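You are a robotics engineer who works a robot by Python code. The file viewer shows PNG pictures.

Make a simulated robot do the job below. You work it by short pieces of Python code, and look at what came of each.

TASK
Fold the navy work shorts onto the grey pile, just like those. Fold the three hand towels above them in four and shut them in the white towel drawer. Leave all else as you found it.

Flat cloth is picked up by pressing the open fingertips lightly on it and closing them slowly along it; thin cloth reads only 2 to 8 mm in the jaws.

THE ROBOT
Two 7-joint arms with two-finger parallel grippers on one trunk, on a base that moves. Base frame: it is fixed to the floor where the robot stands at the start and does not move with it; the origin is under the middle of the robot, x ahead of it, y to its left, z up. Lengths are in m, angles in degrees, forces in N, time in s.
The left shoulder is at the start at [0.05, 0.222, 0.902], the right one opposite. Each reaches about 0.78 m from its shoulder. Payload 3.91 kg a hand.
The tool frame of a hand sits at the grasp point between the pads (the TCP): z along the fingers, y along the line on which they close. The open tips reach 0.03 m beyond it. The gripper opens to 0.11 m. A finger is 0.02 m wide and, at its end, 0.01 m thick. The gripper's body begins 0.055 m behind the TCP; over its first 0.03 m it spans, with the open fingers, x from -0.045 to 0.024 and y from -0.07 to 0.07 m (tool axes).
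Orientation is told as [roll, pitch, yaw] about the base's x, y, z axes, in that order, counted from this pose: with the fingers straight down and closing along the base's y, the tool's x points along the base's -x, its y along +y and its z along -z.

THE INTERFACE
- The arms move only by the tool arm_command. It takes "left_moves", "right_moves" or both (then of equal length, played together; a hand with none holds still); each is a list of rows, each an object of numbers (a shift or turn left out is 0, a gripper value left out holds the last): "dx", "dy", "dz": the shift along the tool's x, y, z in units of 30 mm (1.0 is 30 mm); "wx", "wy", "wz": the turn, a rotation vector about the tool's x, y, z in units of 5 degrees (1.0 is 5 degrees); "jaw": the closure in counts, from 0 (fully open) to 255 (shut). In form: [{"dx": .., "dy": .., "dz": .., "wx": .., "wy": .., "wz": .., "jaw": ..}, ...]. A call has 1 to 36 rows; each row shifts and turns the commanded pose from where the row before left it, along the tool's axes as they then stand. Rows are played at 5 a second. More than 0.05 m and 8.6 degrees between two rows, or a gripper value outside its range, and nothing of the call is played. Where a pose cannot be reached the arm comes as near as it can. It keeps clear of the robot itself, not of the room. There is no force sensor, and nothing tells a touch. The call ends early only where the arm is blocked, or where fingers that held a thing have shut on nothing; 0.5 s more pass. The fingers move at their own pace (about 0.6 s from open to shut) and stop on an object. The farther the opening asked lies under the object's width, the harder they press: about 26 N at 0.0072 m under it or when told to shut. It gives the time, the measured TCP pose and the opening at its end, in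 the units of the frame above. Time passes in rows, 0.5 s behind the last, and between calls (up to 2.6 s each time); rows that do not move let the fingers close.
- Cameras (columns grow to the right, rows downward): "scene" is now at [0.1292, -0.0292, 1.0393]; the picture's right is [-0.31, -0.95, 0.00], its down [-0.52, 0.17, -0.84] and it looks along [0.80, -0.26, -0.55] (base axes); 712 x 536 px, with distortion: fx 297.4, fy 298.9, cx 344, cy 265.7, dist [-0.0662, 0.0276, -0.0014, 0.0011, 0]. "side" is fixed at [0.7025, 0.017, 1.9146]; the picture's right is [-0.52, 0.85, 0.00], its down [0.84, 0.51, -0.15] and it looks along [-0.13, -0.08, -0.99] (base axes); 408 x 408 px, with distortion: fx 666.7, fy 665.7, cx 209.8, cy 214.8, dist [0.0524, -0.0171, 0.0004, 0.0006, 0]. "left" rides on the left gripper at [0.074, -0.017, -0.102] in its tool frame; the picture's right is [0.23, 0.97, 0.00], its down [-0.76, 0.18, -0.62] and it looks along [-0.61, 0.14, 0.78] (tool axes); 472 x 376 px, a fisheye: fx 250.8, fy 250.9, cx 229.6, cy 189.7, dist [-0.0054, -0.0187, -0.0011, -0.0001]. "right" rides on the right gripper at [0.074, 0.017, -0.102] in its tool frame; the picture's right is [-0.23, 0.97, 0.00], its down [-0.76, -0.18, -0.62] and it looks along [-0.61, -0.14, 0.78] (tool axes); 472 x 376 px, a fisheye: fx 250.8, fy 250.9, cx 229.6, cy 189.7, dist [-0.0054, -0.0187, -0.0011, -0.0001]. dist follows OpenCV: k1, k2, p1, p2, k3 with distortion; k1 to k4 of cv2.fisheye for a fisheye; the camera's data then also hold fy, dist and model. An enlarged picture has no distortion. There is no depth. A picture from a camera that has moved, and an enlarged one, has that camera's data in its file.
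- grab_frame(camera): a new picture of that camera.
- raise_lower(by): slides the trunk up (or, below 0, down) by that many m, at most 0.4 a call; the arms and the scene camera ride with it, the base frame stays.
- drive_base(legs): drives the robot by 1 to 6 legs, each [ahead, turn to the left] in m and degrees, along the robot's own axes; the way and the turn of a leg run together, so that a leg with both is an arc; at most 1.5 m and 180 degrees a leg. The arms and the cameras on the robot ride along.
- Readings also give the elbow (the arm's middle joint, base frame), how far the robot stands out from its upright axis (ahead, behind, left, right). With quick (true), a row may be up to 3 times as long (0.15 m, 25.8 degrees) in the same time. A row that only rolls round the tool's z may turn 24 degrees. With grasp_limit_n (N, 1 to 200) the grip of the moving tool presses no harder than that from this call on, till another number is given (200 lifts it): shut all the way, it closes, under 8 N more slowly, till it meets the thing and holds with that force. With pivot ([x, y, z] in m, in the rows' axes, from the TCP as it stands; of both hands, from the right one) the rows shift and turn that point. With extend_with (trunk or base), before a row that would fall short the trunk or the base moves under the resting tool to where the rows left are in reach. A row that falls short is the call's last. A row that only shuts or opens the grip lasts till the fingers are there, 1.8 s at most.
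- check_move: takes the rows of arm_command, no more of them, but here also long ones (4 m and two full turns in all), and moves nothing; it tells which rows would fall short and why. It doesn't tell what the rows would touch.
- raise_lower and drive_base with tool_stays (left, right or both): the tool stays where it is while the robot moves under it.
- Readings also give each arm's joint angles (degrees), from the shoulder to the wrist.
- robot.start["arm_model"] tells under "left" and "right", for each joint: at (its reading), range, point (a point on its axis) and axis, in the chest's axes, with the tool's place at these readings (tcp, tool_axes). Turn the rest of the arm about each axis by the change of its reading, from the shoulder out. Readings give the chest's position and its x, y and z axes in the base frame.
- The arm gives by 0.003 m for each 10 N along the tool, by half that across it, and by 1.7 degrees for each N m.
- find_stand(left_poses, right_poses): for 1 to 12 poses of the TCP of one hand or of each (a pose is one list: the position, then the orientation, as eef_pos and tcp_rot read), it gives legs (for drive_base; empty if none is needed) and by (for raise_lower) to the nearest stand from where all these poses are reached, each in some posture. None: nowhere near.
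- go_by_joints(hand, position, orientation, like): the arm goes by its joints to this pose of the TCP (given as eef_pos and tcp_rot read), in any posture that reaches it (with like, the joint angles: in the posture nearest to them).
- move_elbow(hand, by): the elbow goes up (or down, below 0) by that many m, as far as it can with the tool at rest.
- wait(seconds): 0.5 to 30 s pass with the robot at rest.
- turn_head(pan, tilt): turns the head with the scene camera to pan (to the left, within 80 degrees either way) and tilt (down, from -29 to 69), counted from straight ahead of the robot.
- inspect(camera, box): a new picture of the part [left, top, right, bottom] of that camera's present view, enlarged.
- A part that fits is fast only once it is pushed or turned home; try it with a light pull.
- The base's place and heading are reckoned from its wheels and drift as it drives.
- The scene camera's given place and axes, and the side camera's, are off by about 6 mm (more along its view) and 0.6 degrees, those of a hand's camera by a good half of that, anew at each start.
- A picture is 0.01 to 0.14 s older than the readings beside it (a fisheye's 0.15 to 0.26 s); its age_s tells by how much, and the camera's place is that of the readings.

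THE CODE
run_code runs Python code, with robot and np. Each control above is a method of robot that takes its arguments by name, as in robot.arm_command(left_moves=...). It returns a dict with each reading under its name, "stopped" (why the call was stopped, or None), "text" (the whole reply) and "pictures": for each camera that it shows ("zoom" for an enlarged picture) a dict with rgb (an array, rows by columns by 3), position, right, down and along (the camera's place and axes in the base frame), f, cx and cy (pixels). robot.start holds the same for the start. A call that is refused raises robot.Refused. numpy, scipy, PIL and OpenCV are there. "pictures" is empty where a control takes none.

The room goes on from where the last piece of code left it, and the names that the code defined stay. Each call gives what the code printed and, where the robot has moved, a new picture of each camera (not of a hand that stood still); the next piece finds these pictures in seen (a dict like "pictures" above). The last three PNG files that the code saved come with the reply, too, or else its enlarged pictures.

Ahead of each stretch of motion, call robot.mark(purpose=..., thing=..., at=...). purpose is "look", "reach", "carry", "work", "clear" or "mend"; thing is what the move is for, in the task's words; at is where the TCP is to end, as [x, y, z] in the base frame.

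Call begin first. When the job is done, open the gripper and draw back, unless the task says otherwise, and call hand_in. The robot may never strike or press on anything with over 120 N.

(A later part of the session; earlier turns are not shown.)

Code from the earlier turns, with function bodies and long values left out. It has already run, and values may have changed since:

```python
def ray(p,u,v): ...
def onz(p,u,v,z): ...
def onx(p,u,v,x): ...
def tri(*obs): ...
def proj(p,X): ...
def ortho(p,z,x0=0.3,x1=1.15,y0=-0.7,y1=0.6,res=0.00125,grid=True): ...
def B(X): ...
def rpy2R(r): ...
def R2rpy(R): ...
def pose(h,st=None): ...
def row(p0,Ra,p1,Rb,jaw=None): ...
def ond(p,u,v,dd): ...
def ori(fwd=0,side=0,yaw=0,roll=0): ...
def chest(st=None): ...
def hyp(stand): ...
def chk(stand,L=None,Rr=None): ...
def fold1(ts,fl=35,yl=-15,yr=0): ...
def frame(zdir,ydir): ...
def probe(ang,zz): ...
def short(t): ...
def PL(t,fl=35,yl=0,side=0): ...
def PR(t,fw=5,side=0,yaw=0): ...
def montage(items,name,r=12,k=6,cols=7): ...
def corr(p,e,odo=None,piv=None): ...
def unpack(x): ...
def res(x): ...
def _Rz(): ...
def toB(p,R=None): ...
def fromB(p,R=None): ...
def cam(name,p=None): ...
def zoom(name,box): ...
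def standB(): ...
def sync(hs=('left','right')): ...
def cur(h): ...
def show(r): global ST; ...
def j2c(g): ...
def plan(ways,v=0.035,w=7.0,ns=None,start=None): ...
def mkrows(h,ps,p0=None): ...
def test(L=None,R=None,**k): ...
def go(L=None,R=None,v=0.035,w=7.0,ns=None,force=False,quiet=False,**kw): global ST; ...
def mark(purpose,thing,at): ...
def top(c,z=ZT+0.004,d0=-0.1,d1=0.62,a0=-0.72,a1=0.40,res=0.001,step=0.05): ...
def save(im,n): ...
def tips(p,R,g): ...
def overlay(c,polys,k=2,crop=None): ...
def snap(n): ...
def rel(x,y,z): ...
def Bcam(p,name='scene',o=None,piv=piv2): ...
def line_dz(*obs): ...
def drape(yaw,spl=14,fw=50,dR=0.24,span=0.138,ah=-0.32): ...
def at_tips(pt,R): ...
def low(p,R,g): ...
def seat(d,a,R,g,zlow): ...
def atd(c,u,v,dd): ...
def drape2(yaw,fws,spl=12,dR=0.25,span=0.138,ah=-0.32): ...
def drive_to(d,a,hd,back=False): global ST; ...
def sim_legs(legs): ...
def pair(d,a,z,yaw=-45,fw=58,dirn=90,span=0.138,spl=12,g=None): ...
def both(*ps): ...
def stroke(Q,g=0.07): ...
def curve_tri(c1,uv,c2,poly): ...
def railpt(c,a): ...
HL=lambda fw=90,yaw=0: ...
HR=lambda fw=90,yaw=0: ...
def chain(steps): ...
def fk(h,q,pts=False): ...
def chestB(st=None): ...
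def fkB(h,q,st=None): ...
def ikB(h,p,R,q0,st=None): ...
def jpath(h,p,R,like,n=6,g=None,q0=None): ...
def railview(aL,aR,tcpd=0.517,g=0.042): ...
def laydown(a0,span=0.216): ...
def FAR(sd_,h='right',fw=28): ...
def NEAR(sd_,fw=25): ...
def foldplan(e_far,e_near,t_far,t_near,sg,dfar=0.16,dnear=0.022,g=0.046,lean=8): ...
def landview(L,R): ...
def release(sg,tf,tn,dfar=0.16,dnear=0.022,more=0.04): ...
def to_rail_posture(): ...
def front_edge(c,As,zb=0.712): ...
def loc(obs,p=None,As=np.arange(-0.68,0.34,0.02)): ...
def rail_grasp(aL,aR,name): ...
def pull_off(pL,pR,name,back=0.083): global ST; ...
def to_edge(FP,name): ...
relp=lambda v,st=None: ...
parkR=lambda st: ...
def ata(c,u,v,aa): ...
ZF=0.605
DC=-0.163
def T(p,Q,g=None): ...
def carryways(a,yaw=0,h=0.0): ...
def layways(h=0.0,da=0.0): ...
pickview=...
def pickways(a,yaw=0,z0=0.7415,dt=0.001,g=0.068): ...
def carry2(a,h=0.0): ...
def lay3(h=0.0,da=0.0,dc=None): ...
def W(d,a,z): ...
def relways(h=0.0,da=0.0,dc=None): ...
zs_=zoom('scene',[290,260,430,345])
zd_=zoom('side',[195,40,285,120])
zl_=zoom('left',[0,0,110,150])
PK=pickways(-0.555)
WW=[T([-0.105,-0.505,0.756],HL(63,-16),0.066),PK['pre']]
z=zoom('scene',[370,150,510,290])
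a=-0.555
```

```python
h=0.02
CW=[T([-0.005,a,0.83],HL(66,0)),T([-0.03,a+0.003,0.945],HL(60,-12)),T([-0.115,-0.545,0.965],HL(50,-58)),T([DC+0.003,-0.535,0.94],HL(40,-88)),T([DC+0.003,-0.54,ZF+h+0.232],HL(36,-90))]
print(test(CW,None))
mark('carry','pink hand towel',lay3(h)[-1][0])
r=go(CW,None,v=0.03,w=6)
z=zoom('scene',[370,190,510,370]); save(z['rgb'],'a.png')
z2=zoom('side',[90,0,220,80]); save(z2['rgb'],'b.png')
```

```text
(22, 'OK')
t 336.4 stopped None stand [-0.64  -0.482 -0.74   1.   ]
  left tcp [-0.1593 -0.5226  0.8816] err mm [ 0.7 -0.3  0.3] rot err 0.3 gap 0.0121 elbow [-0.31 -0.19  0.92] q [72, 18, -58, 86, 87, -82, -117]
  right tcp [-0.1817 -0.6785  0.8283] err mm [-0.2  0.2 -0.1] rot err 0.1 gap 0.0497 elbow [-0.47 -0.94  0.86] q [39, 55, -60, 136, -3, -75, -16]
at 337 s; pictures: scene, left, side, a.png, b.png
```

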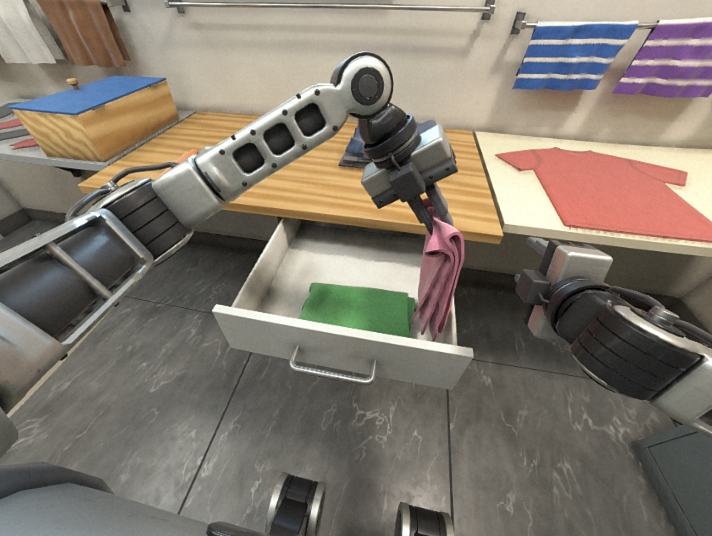

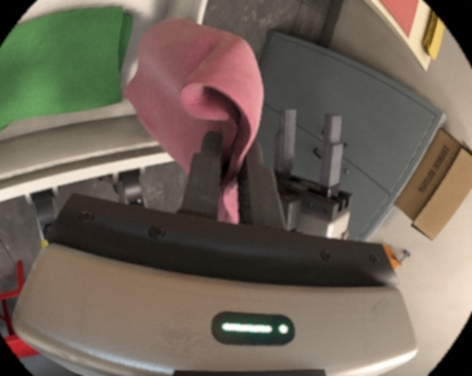

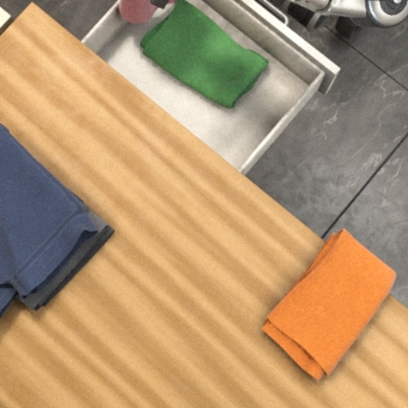

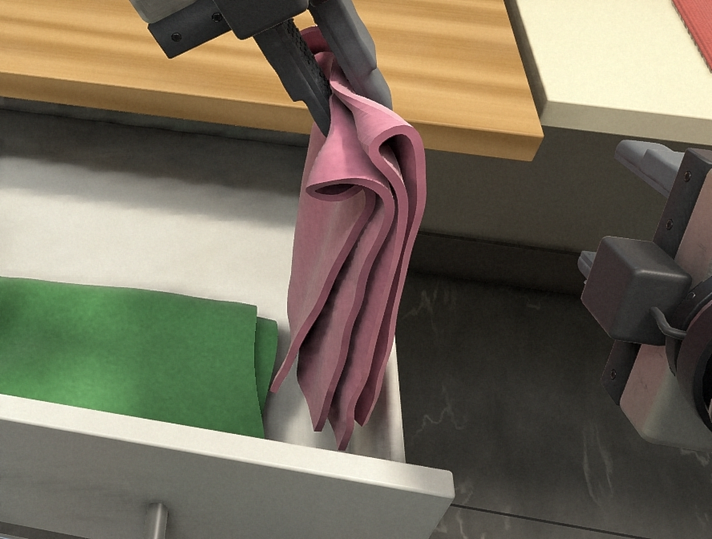

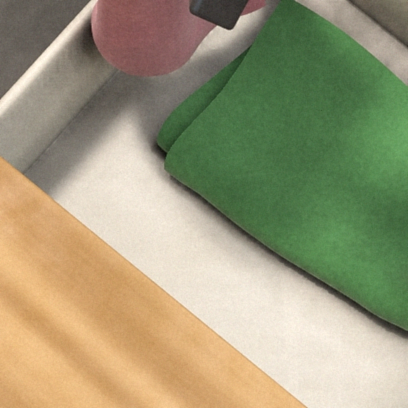

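```python
def lay4(h=0.0,da=0.0,dc=None):
    dc=DC if dc is None else dc
    return [T([dc,a+da,ZF+h+zz],HL(fw,-90)) for a,zz,fw in ((-0.517,0.211,36),(-0.489,0.185,36),(-0.456,0.155,35),(-0.412,0.111,33),(-0.372,0.058,31),(-0.346,0.021,29))]
LW=lay4(h,0,DC+0.003)
print(test(LW,None))
r=go(LW,None,v=0.025)
z=zoom('scene',[280,190,500,370]); save(z['rgb'],'a.png')
z2=zoom('side',[90,0,290,150]); save(z2['rgb'],'b.png')
```

```text
(11, 'OK')
t 340.2 stopped None stand [-0.64  -0.482 -0.745  1.   ]
  left tcp [-0.1596 -0.3314  0.672 ] err mm [ 0.4  0.1 -0.2] rot err 0.4 gap 0.0119 elbow [-0.4  -0.08  0.85] q [49, 41, -58, 85, 84, -72, -147]
  right tcp [-0.1818 -0.6785  0.8284] err mm [-0.3  0.2  0. ] rot err 0.1 gap 0.0497 elbow [-0.47 -0.94  0.86] q [39, 55, -60, 136, -3, -75, -16]
at 340 s; pictures: scene, left, side, a.png, b.png
```

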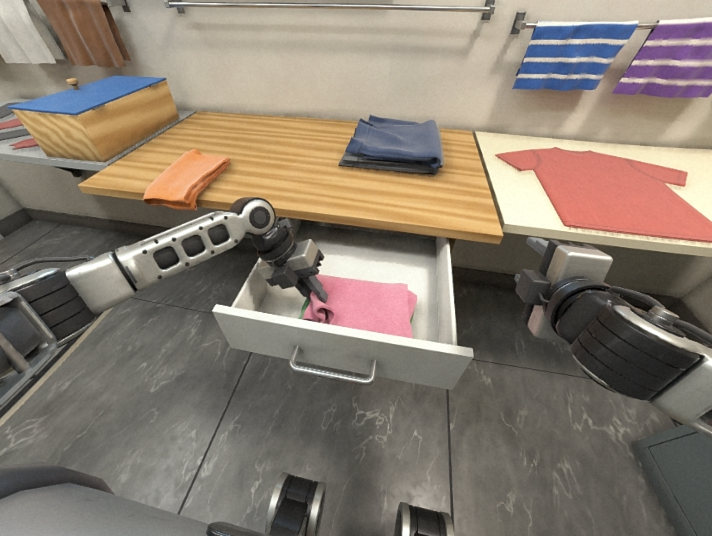

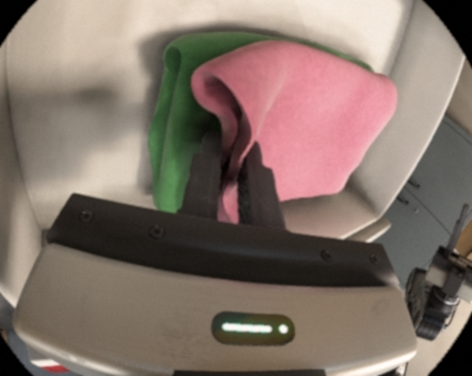

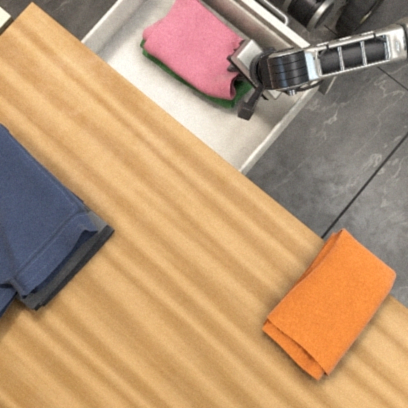

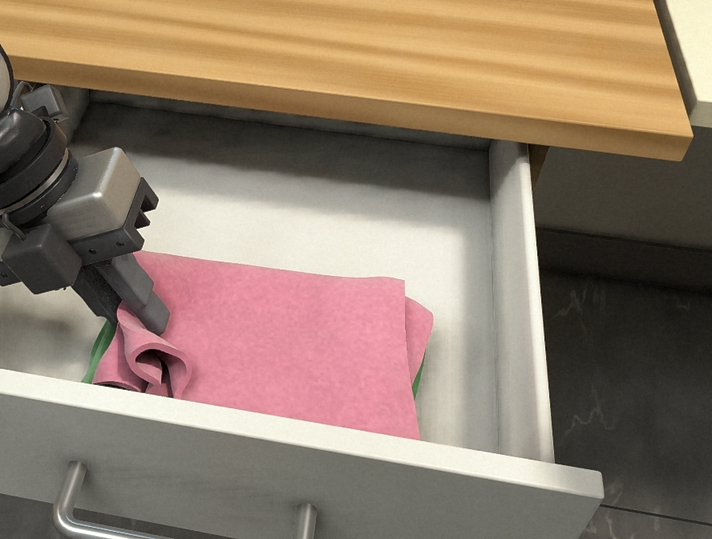

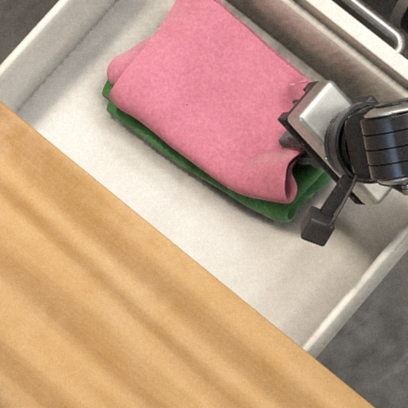

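```python
zo=zoom('side',[250,215,408,390]); save(top(zo,z=0.755,d0=-0.08,d1=0.26,a0=-0.08,a1=0.22,res=0.0005),'c.png')
RW=[T([DC+0.003,-0.345,ZF+h+0.022],HL(29,-90),0.028),T([DC+0.003,-0.317,ZF+h+0.059],HL(29,-90),0.030),T([DC+0.005,-0.30,ZF+h+0.12],HL(33,-82),0.04),T([-0.14,-0.22,0.80],HL(48,-48),0.06)]
print(test(RW,None))
mark('clear','pink hand towel',RW[-1][0])
r=go(RW,None,ns=[2,3,2,6])
z=zoom('scene',[280,190,500,370]); save(z['rgb'],'a.png')
z2=zoom('side',[120,0,290,130]); save(z2['rgb'],'b.png')
```

```text
(11, 'OK')
t 343.6 stopped None stand [-0.64  -0.482 -0.74   1.001]
  left tcp [-0.1548 -0.2037  0.8198] err mm [ 0.2 -0.2 -0.3] rot err 0.1 gap 0.0605 elbow [-0.51  0.02  0.94] q [39, 74, -41, 108, 98, -48, -117]
  right tcp [-0.1818 -0.6786  0.8283] err mm [-0.3  0.1 -0.1] rot err 0.1 gap 0.0497 elbow [-0.47 -0.94  0.86] q [39, 55, -60, 136, -3, -75, -16]
at 344 s; pictures: scene, left, side, c.png, a.png, b.png
```

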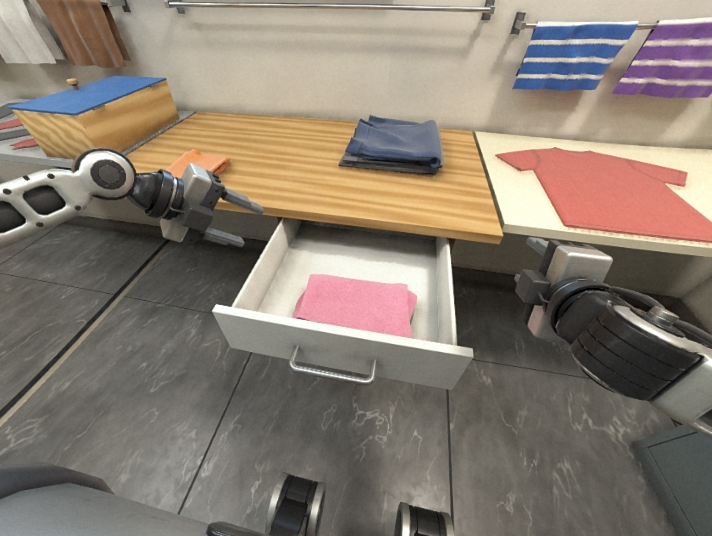

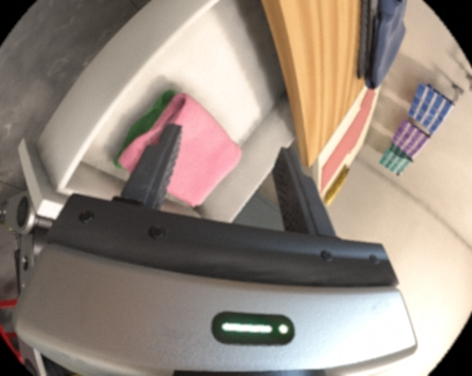

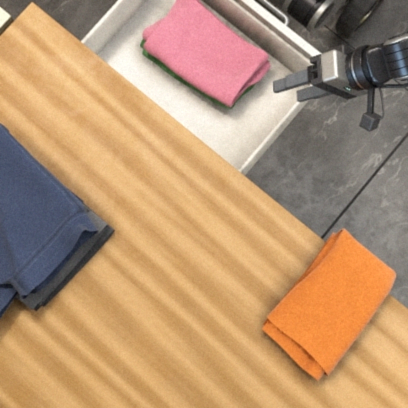

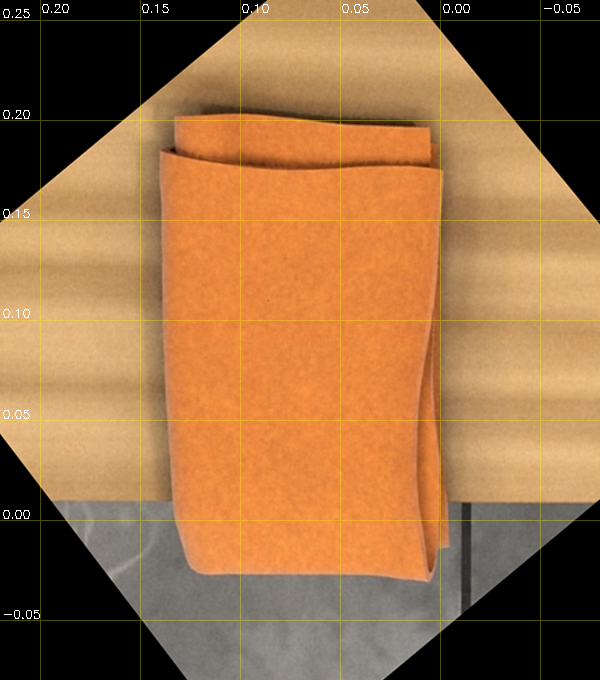

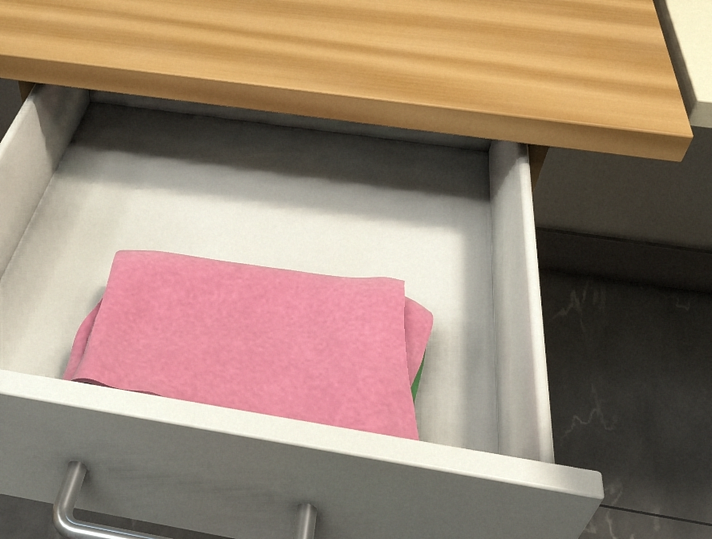

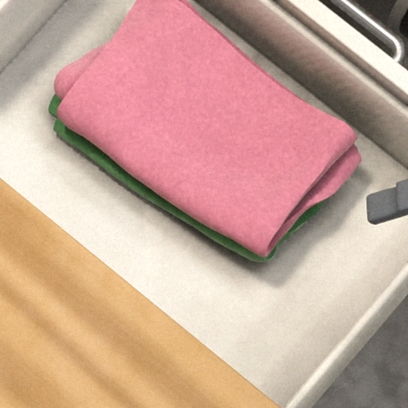

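```python
print('far-left top',tri((z,118,252),(z2,268,249)))
print('far-right top',tri((z,403,280),(z2,58,112)))
a=0.07
for yw in (0,6,12):
    PK=pickways(a,yw)
    WW=[T([-0.11,-0.05,0.775],HL(62,-18+yw),0.066),PK['pre'],PK['inn']]
    print(yw,test(WW,None), test(WW+carryways(a,yw)[:2],None))
```

```text
far-left top (array([-0.1048, -0.3083,  0.6544]), [0.0027, 0.0027])
far-right top (array([-0.0863, -0.5165,  0.6493]), [0.0017, 0.0017])
0 (11, 'OK') (18, 'OK')
6 (12, 'OK') (19, 'OK')
12 (13, 'OK') (20, 'OK')
at 344 s; pictures: scene, side
```

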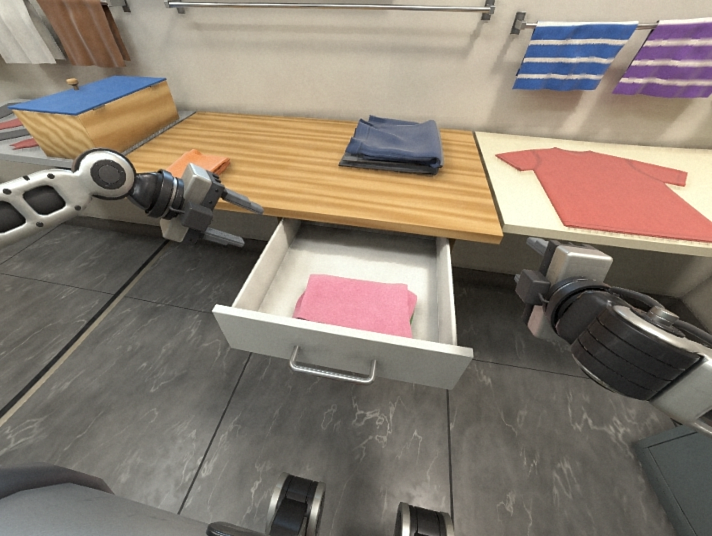

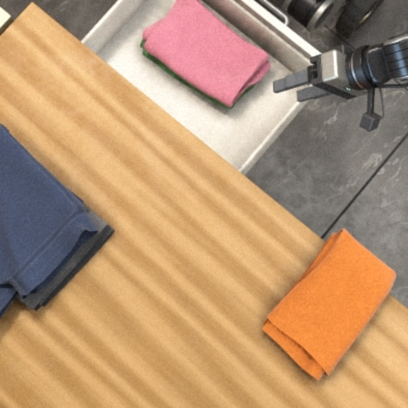

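```python
a=0.069
PK=pickways(a,0)
WW=[T([-0.11,-0.05,0.775],HL(62,-18),0.066),PK['pre']]
mark('reach','orange hand towel',PK['inn'][0])
r=go(WW,None)
pickview(PK)
```

```text
t 346.0 stopped None stand [-0.64  -0.482 -0.74   1.   ]
  left tcp [-0.0867  0.0685  0.7538] err mm [ 0.5 -0.5 -1. ] rot err 0.2 gap 0.0664 elbow [-0.54  0.02  0.9 ] q [16, 70, -27, 73, 128, -8, -145]
  right tcp [-0.1817 -0.6786  0.8285] err mm [-0.2  0.1  0.1] rot err 0.1 gap 0.0497 elbow [-0.47 -0.94  0.86] q [39, 55, -60, 136, -3, -75, -16]
at 346 s; pictures: scene, left, side, o.png
```

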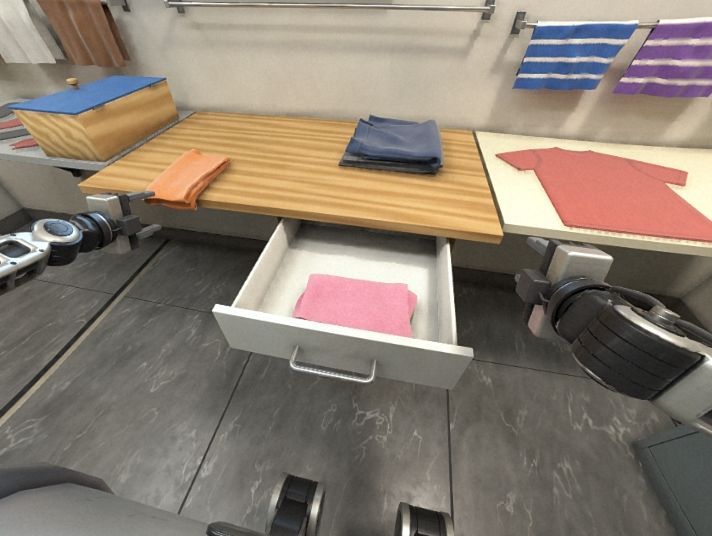

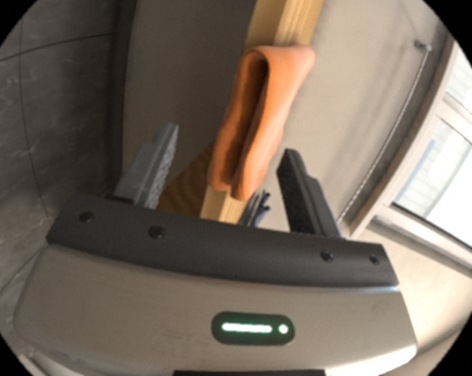

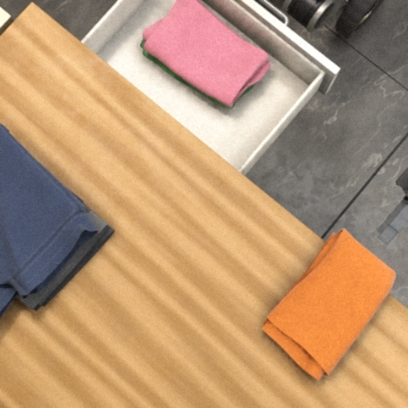

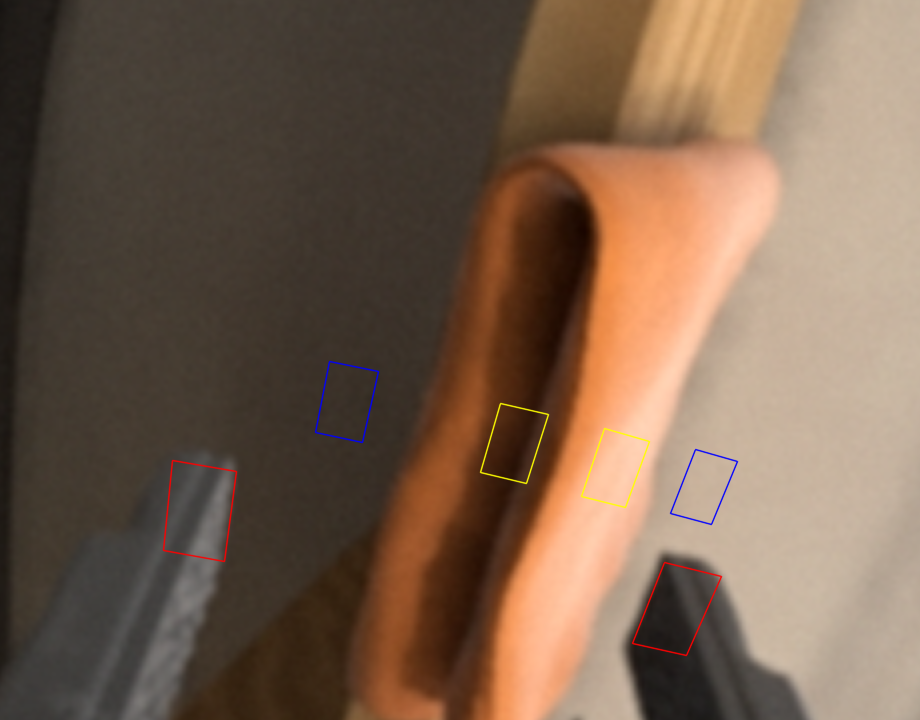

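```python
r=go([T([-0.05,a,0.743],HL(70),0.068),PK['inn']]+PK['close'],None,ns=[1,4,4,1,1])
h=0.042
CW=[T([-0.005,a,0.83],HL(66,0)),T([-0.03,a-0.015,0.945],HL(60,-12)),T([-0.12,-0.24,0.97],HL(50,-58)),T([DC+0.004,-0.49,0.945],HL(40,-86)),T([DC+0.004,-0.538,ZF+h+0.232],HL(36,-90))]
print(test(CW,None), test(CW+lay4(h,0,DC+0.004),None))
```

```text
t 350.3 stopped None stand [-0.64  -0.482 -0.74   1.   ]
  left tcp [-0.0271  0.068   0.7584] err mm [ 0.1 -1.  -0.9] rot err 0.3 gap 0.0128 elbow [-0.48 -0.01  0.88] q [36, 60, -37, 57, 117, -15, -142]
  right tcp [-0.1818 -0.6785  0.8284] err mm [-0.3  0.2  0. ] rot err 0.1 gap 0.0497 elbow [-0.47 -0.94  0.86] q [39, 55, -60, 136, -3, -75, -16]
(27, 'OK') (38, 'OK')
at 350 s; pictures: scene, left, side
```

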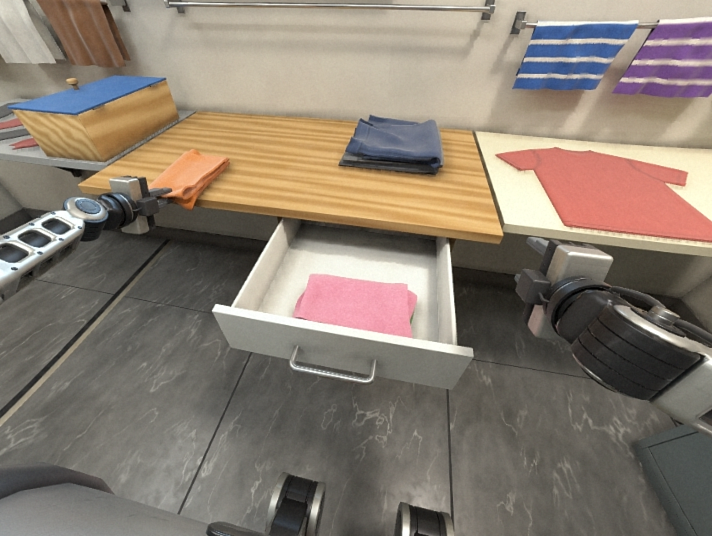

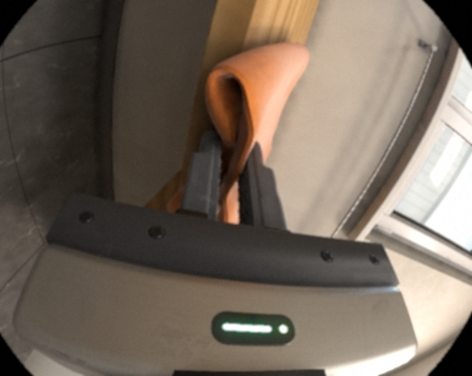

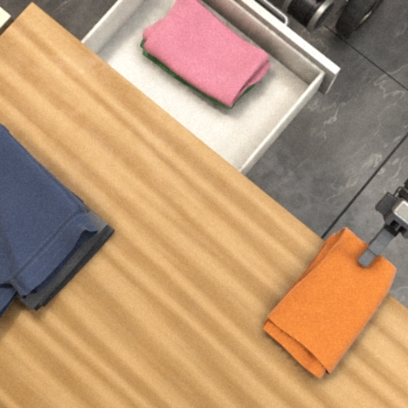

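```python
CW=[T([-0.005,a,0.83],HL(66,0)),T([-0.03,a-0.015,0.945],HL(60,-12)),T([-0.12,-0.24,0.97],HL(50,-58)),T([DC+0.004,-0.515,0.945],HL(40,-87)),T([DC+0.004,-0.538,ZF+h+0.234],HL(36,-90))]
print(test(CW,None,v=0.032,w=6))
mark('carry','orange hand towel',lay4(h)[-1][0])
r=go(CW,None,v=0.032,w=6)
z=zoom('scene',[370,190,510,370]); save(z['rgb'],'a.png')
z2=zoom('side',[90,0,220,80]); save(z2['rgb'],'b.png')
```

```text
(29, 'OK')
t 357.1 stopped None stand [-0.64  -0.482 -0.74   0.997]
  left tcp [-0.1576 -0.5205  0.9053] err mm [ 1.4 -0.1  0. ] rot err 0.3 gap 0.0115 elbow [-0.3  -0.17  0.97] q [84, 21, -69, 85, 99, -76, -117]
  right tcp [-0.1817 -0.6785  0.8283] err mm [-0.2  0.2 -0.1] rot err 0.1 gap 0.0497 elbow [-0.47 -0.94  0.86] q [40, 55, -60, 136, -2, -75, -16]
at 358 s; pictures: scene, left, side, a.png, b.png
```

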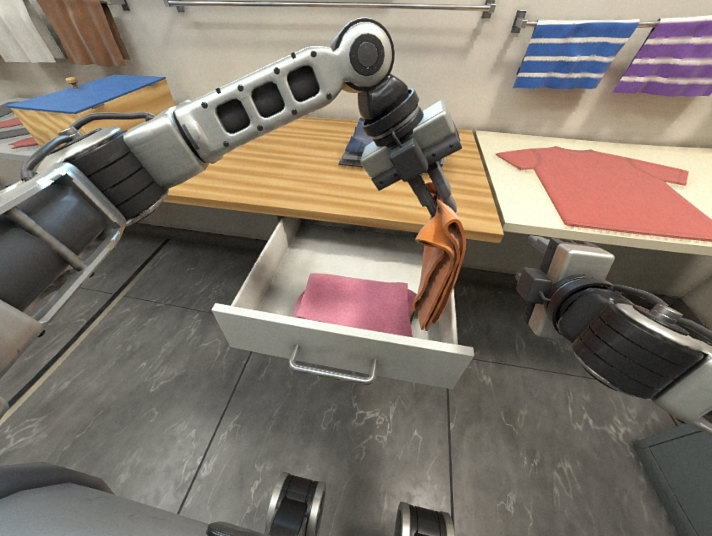

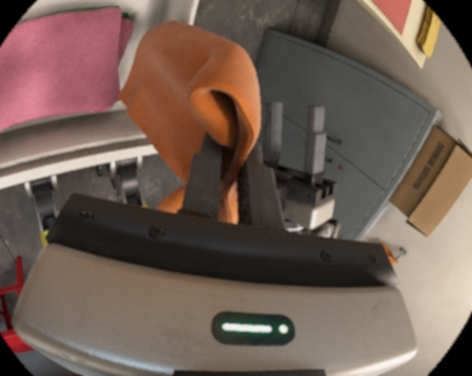

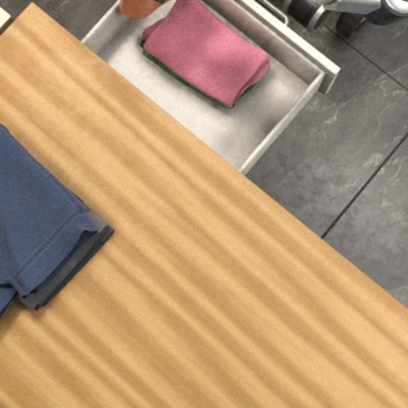

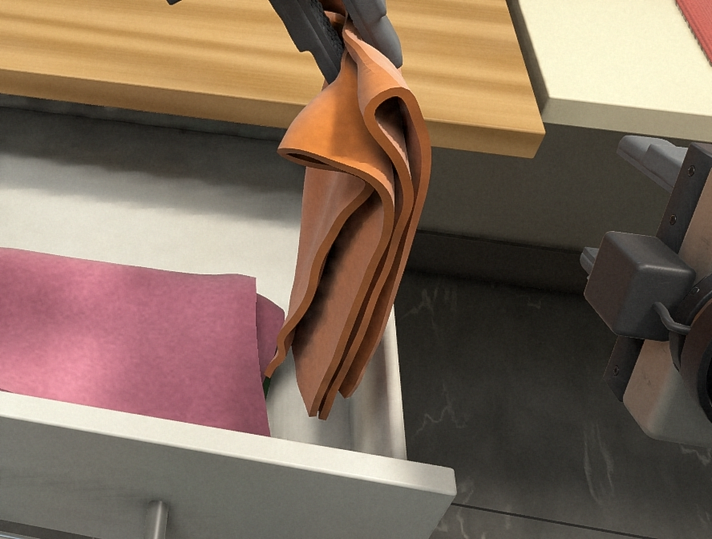

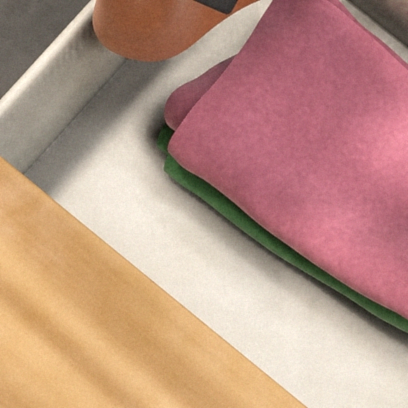

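```python
dc=DC+0.004
LW=[T([dc,aa,ZF+h+zz],HL(fw,-90)) for aa,zz,fw in ((-0.514,0.218,36),(-0.488,0.188,36),(-0.456,0.155,35),(-0.412,0.111,33),(-0.372,0.058,31),(-0.345,0.022,29))]
print(test(LW,None))
r=go(LW,None,v=0.025)
z=zoom('scene',[280,190,500,370]); save(z['rgb'],'a.png')
z2=zoom('side',[90,0,290,150]); save(z2['rgb'],'b.png')
```

```text
(11, 'OK')
t 360.8 stopped None stand [-0.64  -0.482 -0.745  1.   ]
  left tcp [-0.1582 -0.3307  0.6955] err mm [ 0.8 -0.2  0.3] rot err 0.3 gap 0.0115 elbow [-0.39 -0.07  0.9 ] q [62, 45, -74, 87, 94, -66, -145]
  right tcp [-0.1817 -0.6786  0.8284] err mm [-0.2  0.1  0. ] rot err 0.1 gap 0.0497 elbow [-0.47 -0.94  0.86] q [39, 55, -60, 136, -3, -75, -16]
at 361 s; pictures: scene, left, side, a.png, b.png
```

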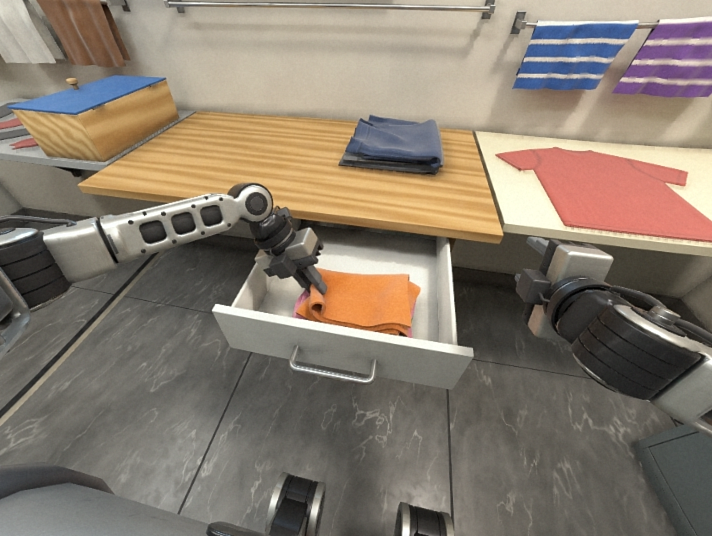

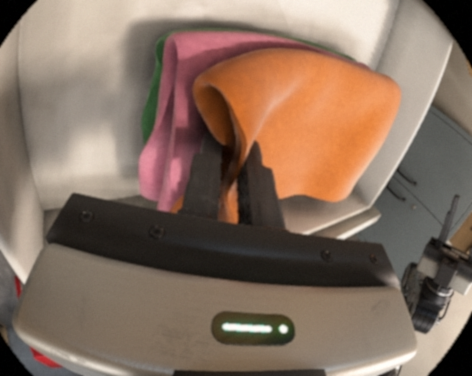

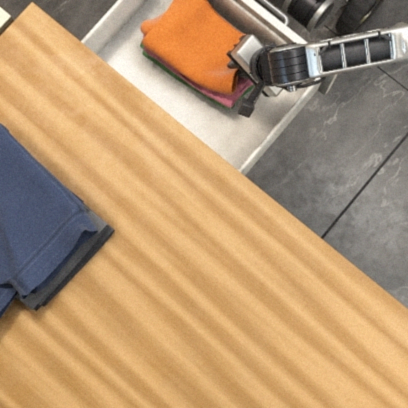

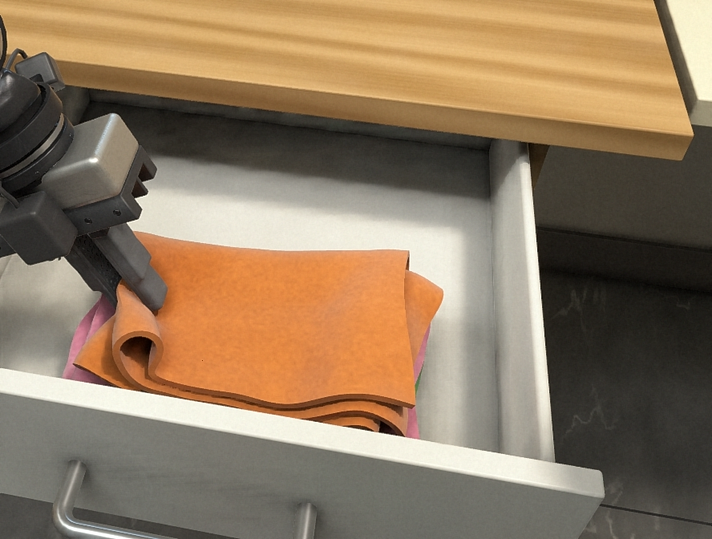

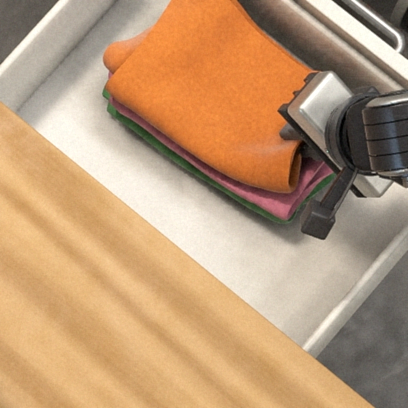

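```python
z=zoom('scene',[345,285,435,352]); save(z['rgb'],'a.png')
zl=zoom('left',[240,60,420,230]); save(zl['rgb'],'b.png')
z2=zoom('side',[130,0,240,80]); save(z2['rgb'],'c.png')
```

```text
at 361 s; pictures: a.png, b.png, c.png
```

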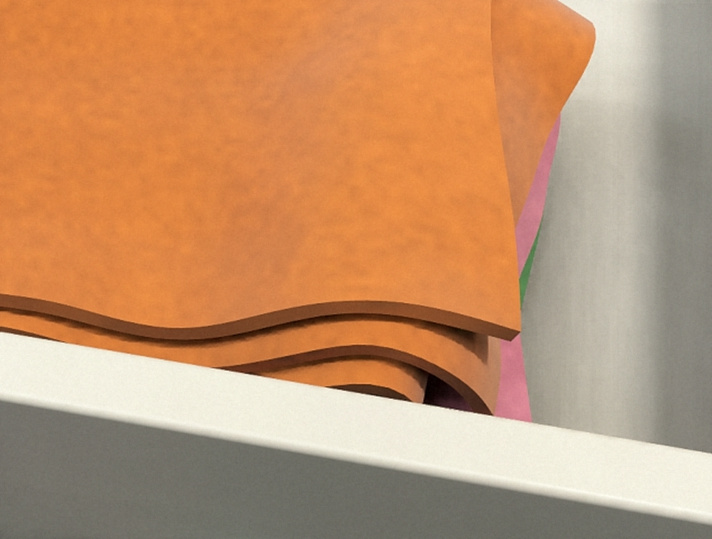

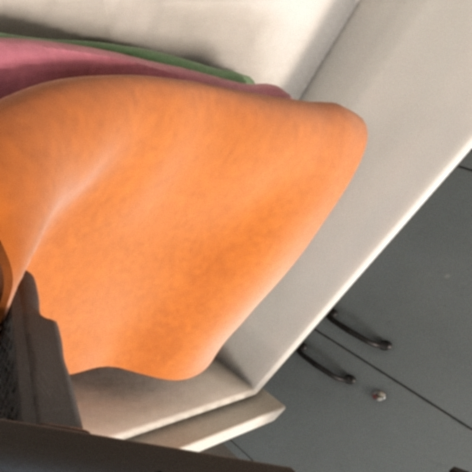

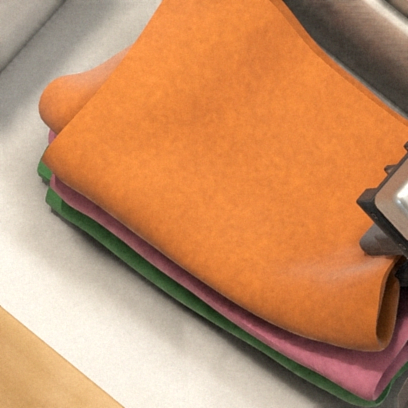

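```python
UW=[T([dc,aa,ZF+h+zz],HL(fw,-90)) for aa,zz,fw in ((-0.372,0.064,31),(-0.412,0.122,33),(-0.456,0.175,34),(-0.50,0.222,34),(-0.54,0.243,33),(-0.566,0.238,32))]
print(test(UW,None))
mark('mend','orange hand towel',UW[-1][0])
r=go(UW,None,v=0.028)
z=zoom('scene',[380,200,500,360]); save(z['rgb'],'a.png')
zl=zoom('left',[60,0,300,200]); save(zl['rgb'],'b.png')
z2=zoom('side',[90,0,220,80]); save(z2['rgb'],'c.png')
```

```text
(11, 'OK')
t 364.3 stopped None stand [-0.64  -0.482 -0.74   1.   ]
  left tcp [-0.1582 -0.55    0.9104] err mm [ 0.8  0.1 -0. ] rot err 0.2 gap 0.0115 elbow [-0.29 -0.21  0.99] q [86, 15, -71, 80, 97, -78, -114]
  right tcp [-0.1816 -0.6783  0.8284] err mm [-0.2  0.4  0. ] rot err 0.1 gap 0.0497 elbow [-0.47 -0.94  0.86] q [39, 55, -60, 136, -3, -75, -16]
at 366 s; pictures: scene, left, side, a.png, b.png, c.png
```

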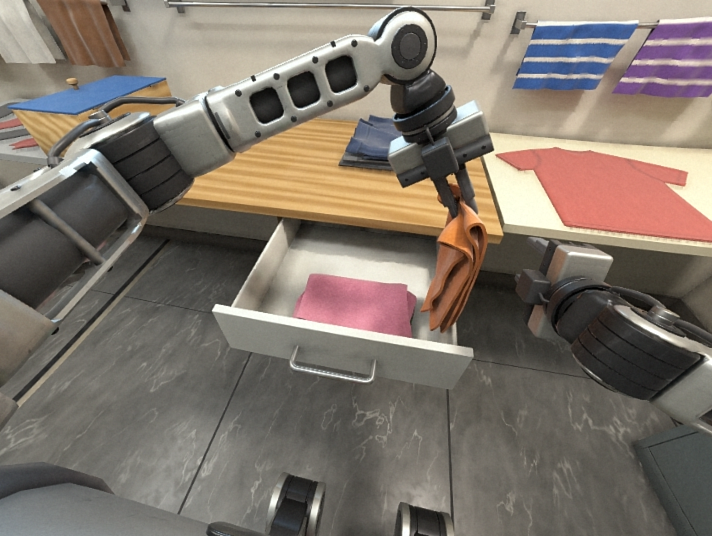

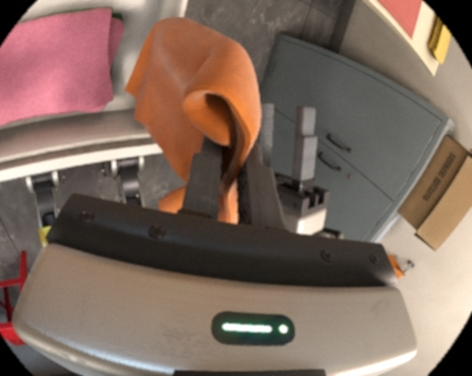

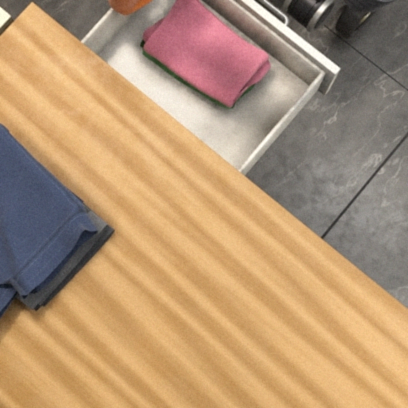

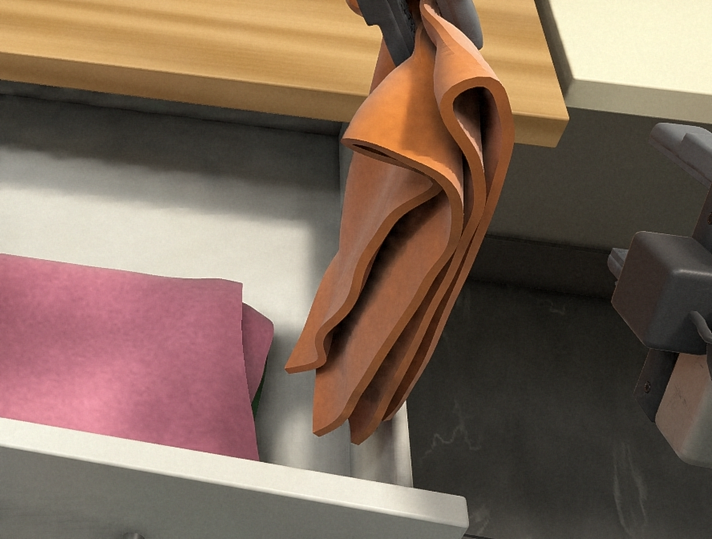

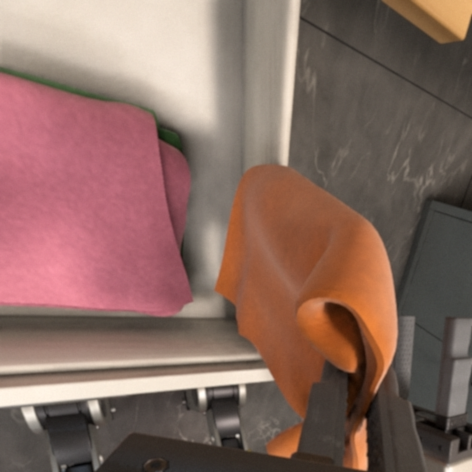

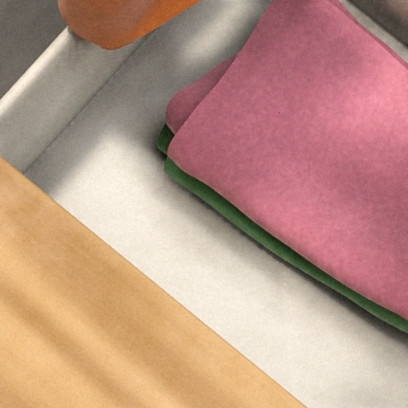

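```python
print('flared corner',tri((z,287,370),(zl,216,289)))
print('2nd layer corner',tri((z,316,434),(zl,240,335)))
print('pink far right top',tri((z,241,283),(zl,152,112)))
print('pink lower far right',tri((z,273,325),(zl,186,160)))
for zz in (0.63,0.64,0.65): print(zz,onz(zl,192,302,zz),onz(zl,170,316,zz))
print('pink edge near',[atd(z,258,460,dd) for dd in (-0.2,-0.21,-0.22)])
print([atd(z,357,443,dd) for dd in (-0.21,-0.22,-0.23)])
```

```text
flared corner (array([-0.1847, -0.5418,  0.6917]), [0.002, 0.002])
2nd layer corner (array([-0.2254, -0.5584,  0.6967]), [0.0046, 0.0046])
pink far right top (array([-0.0803, -0.5175,  0.6413]), [0.0008, 0.0008])
pink lower far right (array([-0.1034, -0.5397,  0.6315]), [0.0014, 0.0014])
0.63 [-0.2203 -0.5335  0.63  ] [-0.2356 -0.5117  0.63  ]
0.64 [-0.2165 -0.5319  0.64  ] [-0.2314 -0.5107  0.64  ]
0.65 [-0.2127 -0.5304  0.65  ] [-0.2272 -0.5098  0.65  ]
pink edge near [array([-0.2   , -0.5358,  0.6246]), array([-0.21  , -0.5337,  0.6399]), array([-0.22  , -0.5315,  0.6551])]
[array([-0.21  , -0.5802,  0.6713]), array([-0.22  , -0.5766,  0.6855]), array([-0.23  , -0.5729,  0.6998])]
at 366 s; pictures: none, as the robot has not moved
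```

```python
pR,QR=cur('right'); print(pR,QR.round(2))
OUT=[T([dc,-0.572,0.925],HL(35,-90)),T([dc,-0.615,0.935],HL(42,-90)),T([dc,-0.648,0.915],HL(45,-90)),T([dc,-0.650,0.862],HL(45,-90))]
RO=[(pR+np.array([-0.01,-0.05,0.005]),QR,None),(pR+np.array([-0.02,-0.11,0.01]),QR,None),(pR+np.array([-0.025,-0.13,0.012]),QR,None),(pR+np.array([-0.025,-0.13,0.012]),QR,None)]
IN=[T([dc,aa,zz],HL(fw,-90)) for aa,zz,fw in ((-0.585,0.855,45),(-0.52,0.825,43),(-0.46,0.782,40),(-0.41,0.737,36),(-0.372,0.70,32),(-0.345,0.670,29))]
print(test(OUT,RO)); print(test(OUT+IN,RO+[RO[-1]]*len(IN)))
save(top(snap('scene'),z=0.0,d0=-1.0,d1=0.3,a0=-1.8,a1=-0.4,res=0.002,step=0.1),'a.png')
```

```text
[-0.1814 -0.6787  0.8284] [[ 0.   -0.37  0.93]
 [-1.    0.    0.  ]
 [-0.   -0.93 -0.37]]
(8, 'OK')
(22, 'OK')
at 366 s; pictures: scene, side, a.png
```

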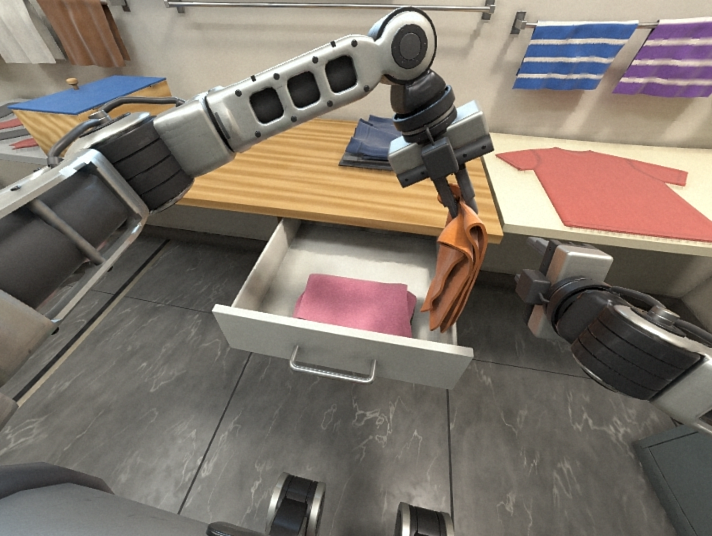

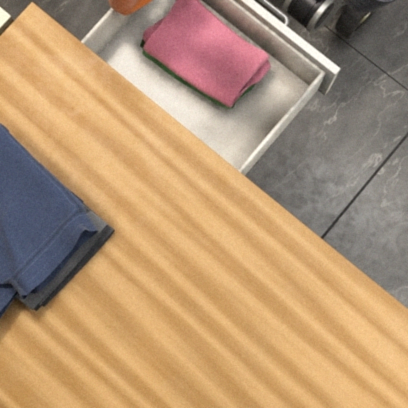

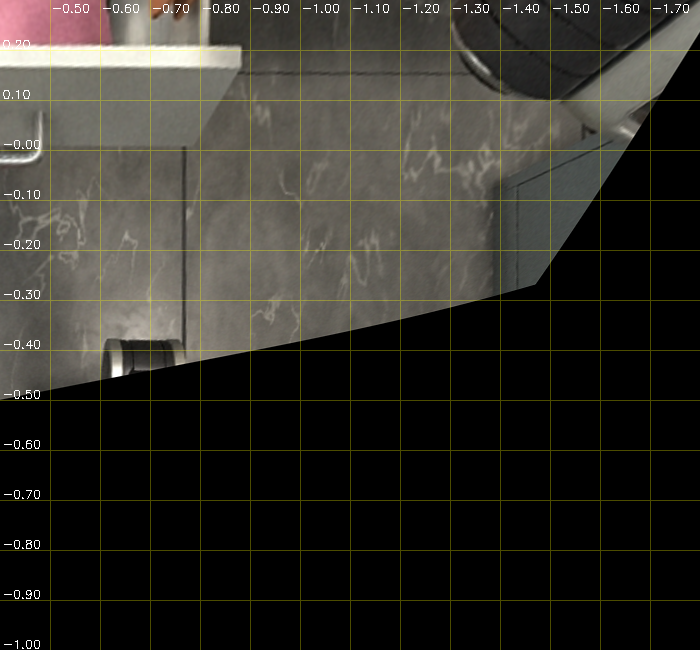

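```python
OUT=[T([dc,-0.572,0.925],HL(35,-90)),T([dc,-0.612,0.936],HL(40,-90)),T([dc,-0.644,0.915],HL(42,-90)),T([dc,-0.645,0.862],HL(42,-90))]
mark('mend','orange hand towel',OUT[-1][0])
r=go(OUT,RO,ns=[3,2,2,3])
z=zoom('scene',[400,190,560,370]); save(z['rgb'],'a.png')
zl=zoom('left',[60,0,300,200]); save(zl['rgb'],'b.png')
```

```text
t 368.5 stopped None stand [-0.64  -0.482 -0.74   1.001]
  left tcp [-0.1582 -0.6252  0.8839] err mm [ 0.8 -0.3 -0.4] rot err 0.1 gap 0.0115 elbow [-0.29 -0.25  0.96] q [80, 6, -71, 74, 93, -66, -116]
  right tcp [-0.2068 -0.8084  0.84  ] err mm [-0.3  0.3 -0.4] rot err 0.1 gap 0.0497 elbow [-0.58 -1.    0.99] q [31, 90, -54, 137, -1, -46, 1]
at 371 s; pictures: scene, right, left, side, a.png, b.png
```

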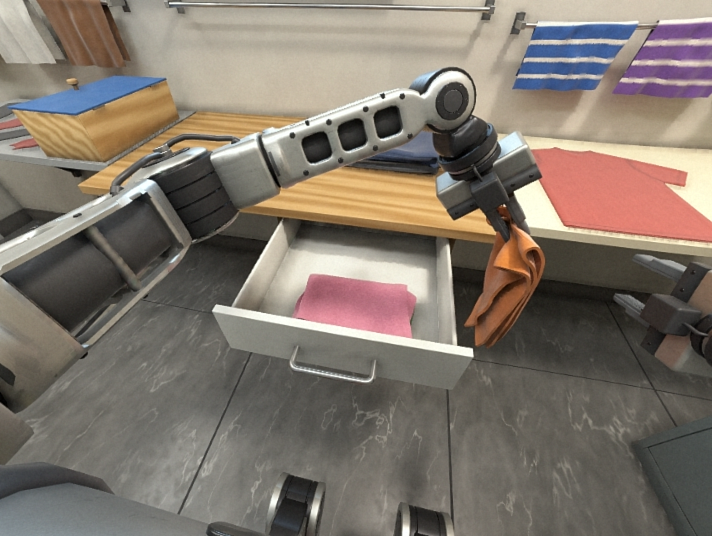

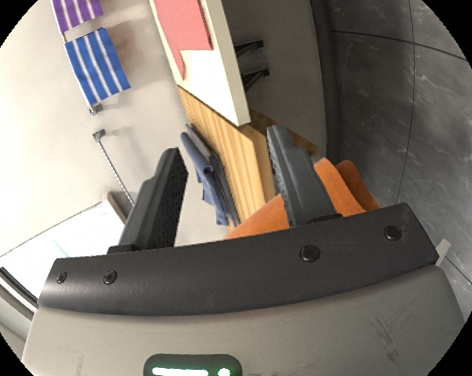

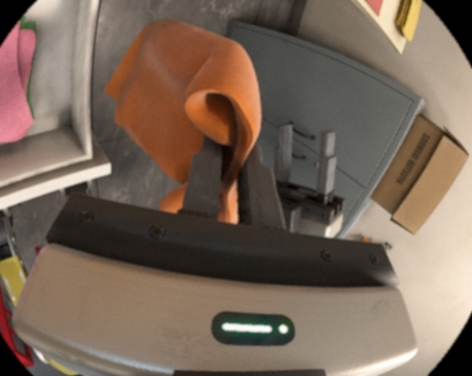

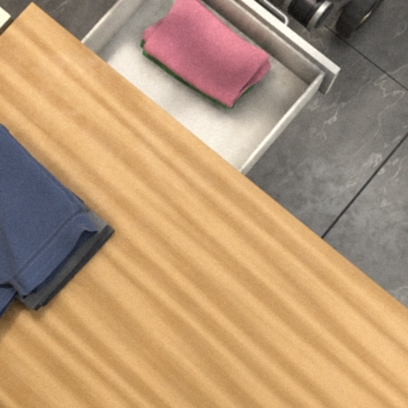

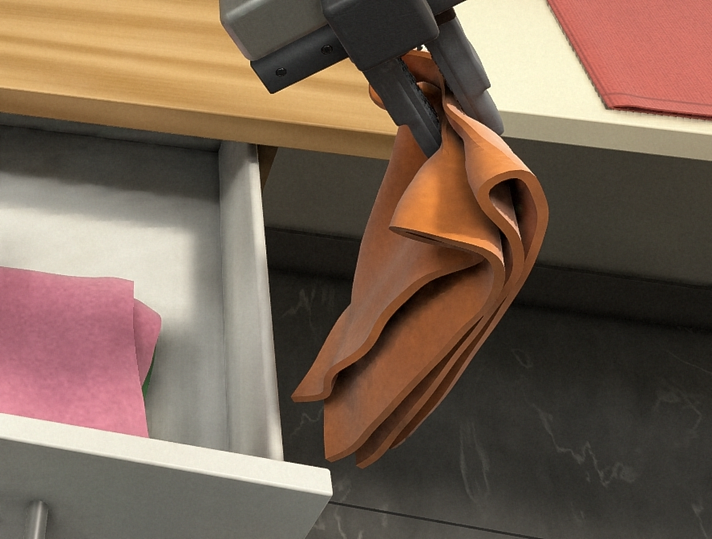

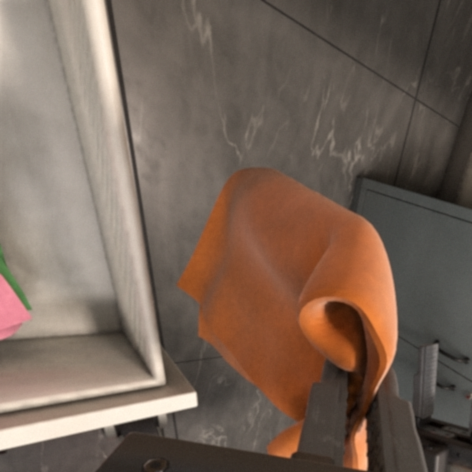

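```python
fc=tri((z,292,400),(zl,178,286));print('flared corner',fc, tri((z,328,458),(zl,200,336)))
assert fc[0][2]<0.682 and fc[0][1]<-0.605
IN=[T([dc,aa,zz],HL(fw,-90)) for aa,zz,fw in ((-0.585,0.848,42),(-0.52,0.822,42),(-0.46,0.782,40),(-0.41,0.737,36),(-0.372,0.70,32),(-0.346,0.670,29))]
mark('mend','orange hand towel',IN[-1][0])
r=go(IN,None,v=0.025)
z=zoom('scene',[280,190,500,370]); save(z['rgb'],'a.png')
z2=zoom('side',[90,0,290,150]); save(z2['rgb'],'b.png')
z3=zoom('scene',[345,285,435,352]); save(z3['rgb'],'c.png')
```

```text
flared corner (array([-0.1827, -0.6216,  0.6662]), [0.0042, 0.0042]) (array([-0.2246, -0.6351,  0.6723]), [0.0026, 0.0026])
t 375.5 stopped None stand [-0.64  -0.482 -0.74   1.   ]
  left tcp [-0.1587 -0.3322  0.6961] err mm [ 0.3 -0.7 -0.1] rot err 0.2 gap 0.0115 elbow [-0.39 -0.07  0.9 ] q [61, 45, -74, 88, 94, -66, -145]
  right tcp [-0.2068 -0.8085  0.84  ] err mm [-0.3  0.2 -0.4] rot err 0.1 gap 0.0497 elbow [-0.58 -1.    0.99] q [31, 91, -54, 137, -1, -46, 1]
at 376 s; pictures: scene, left, side, a.png, b.png, c.png
```

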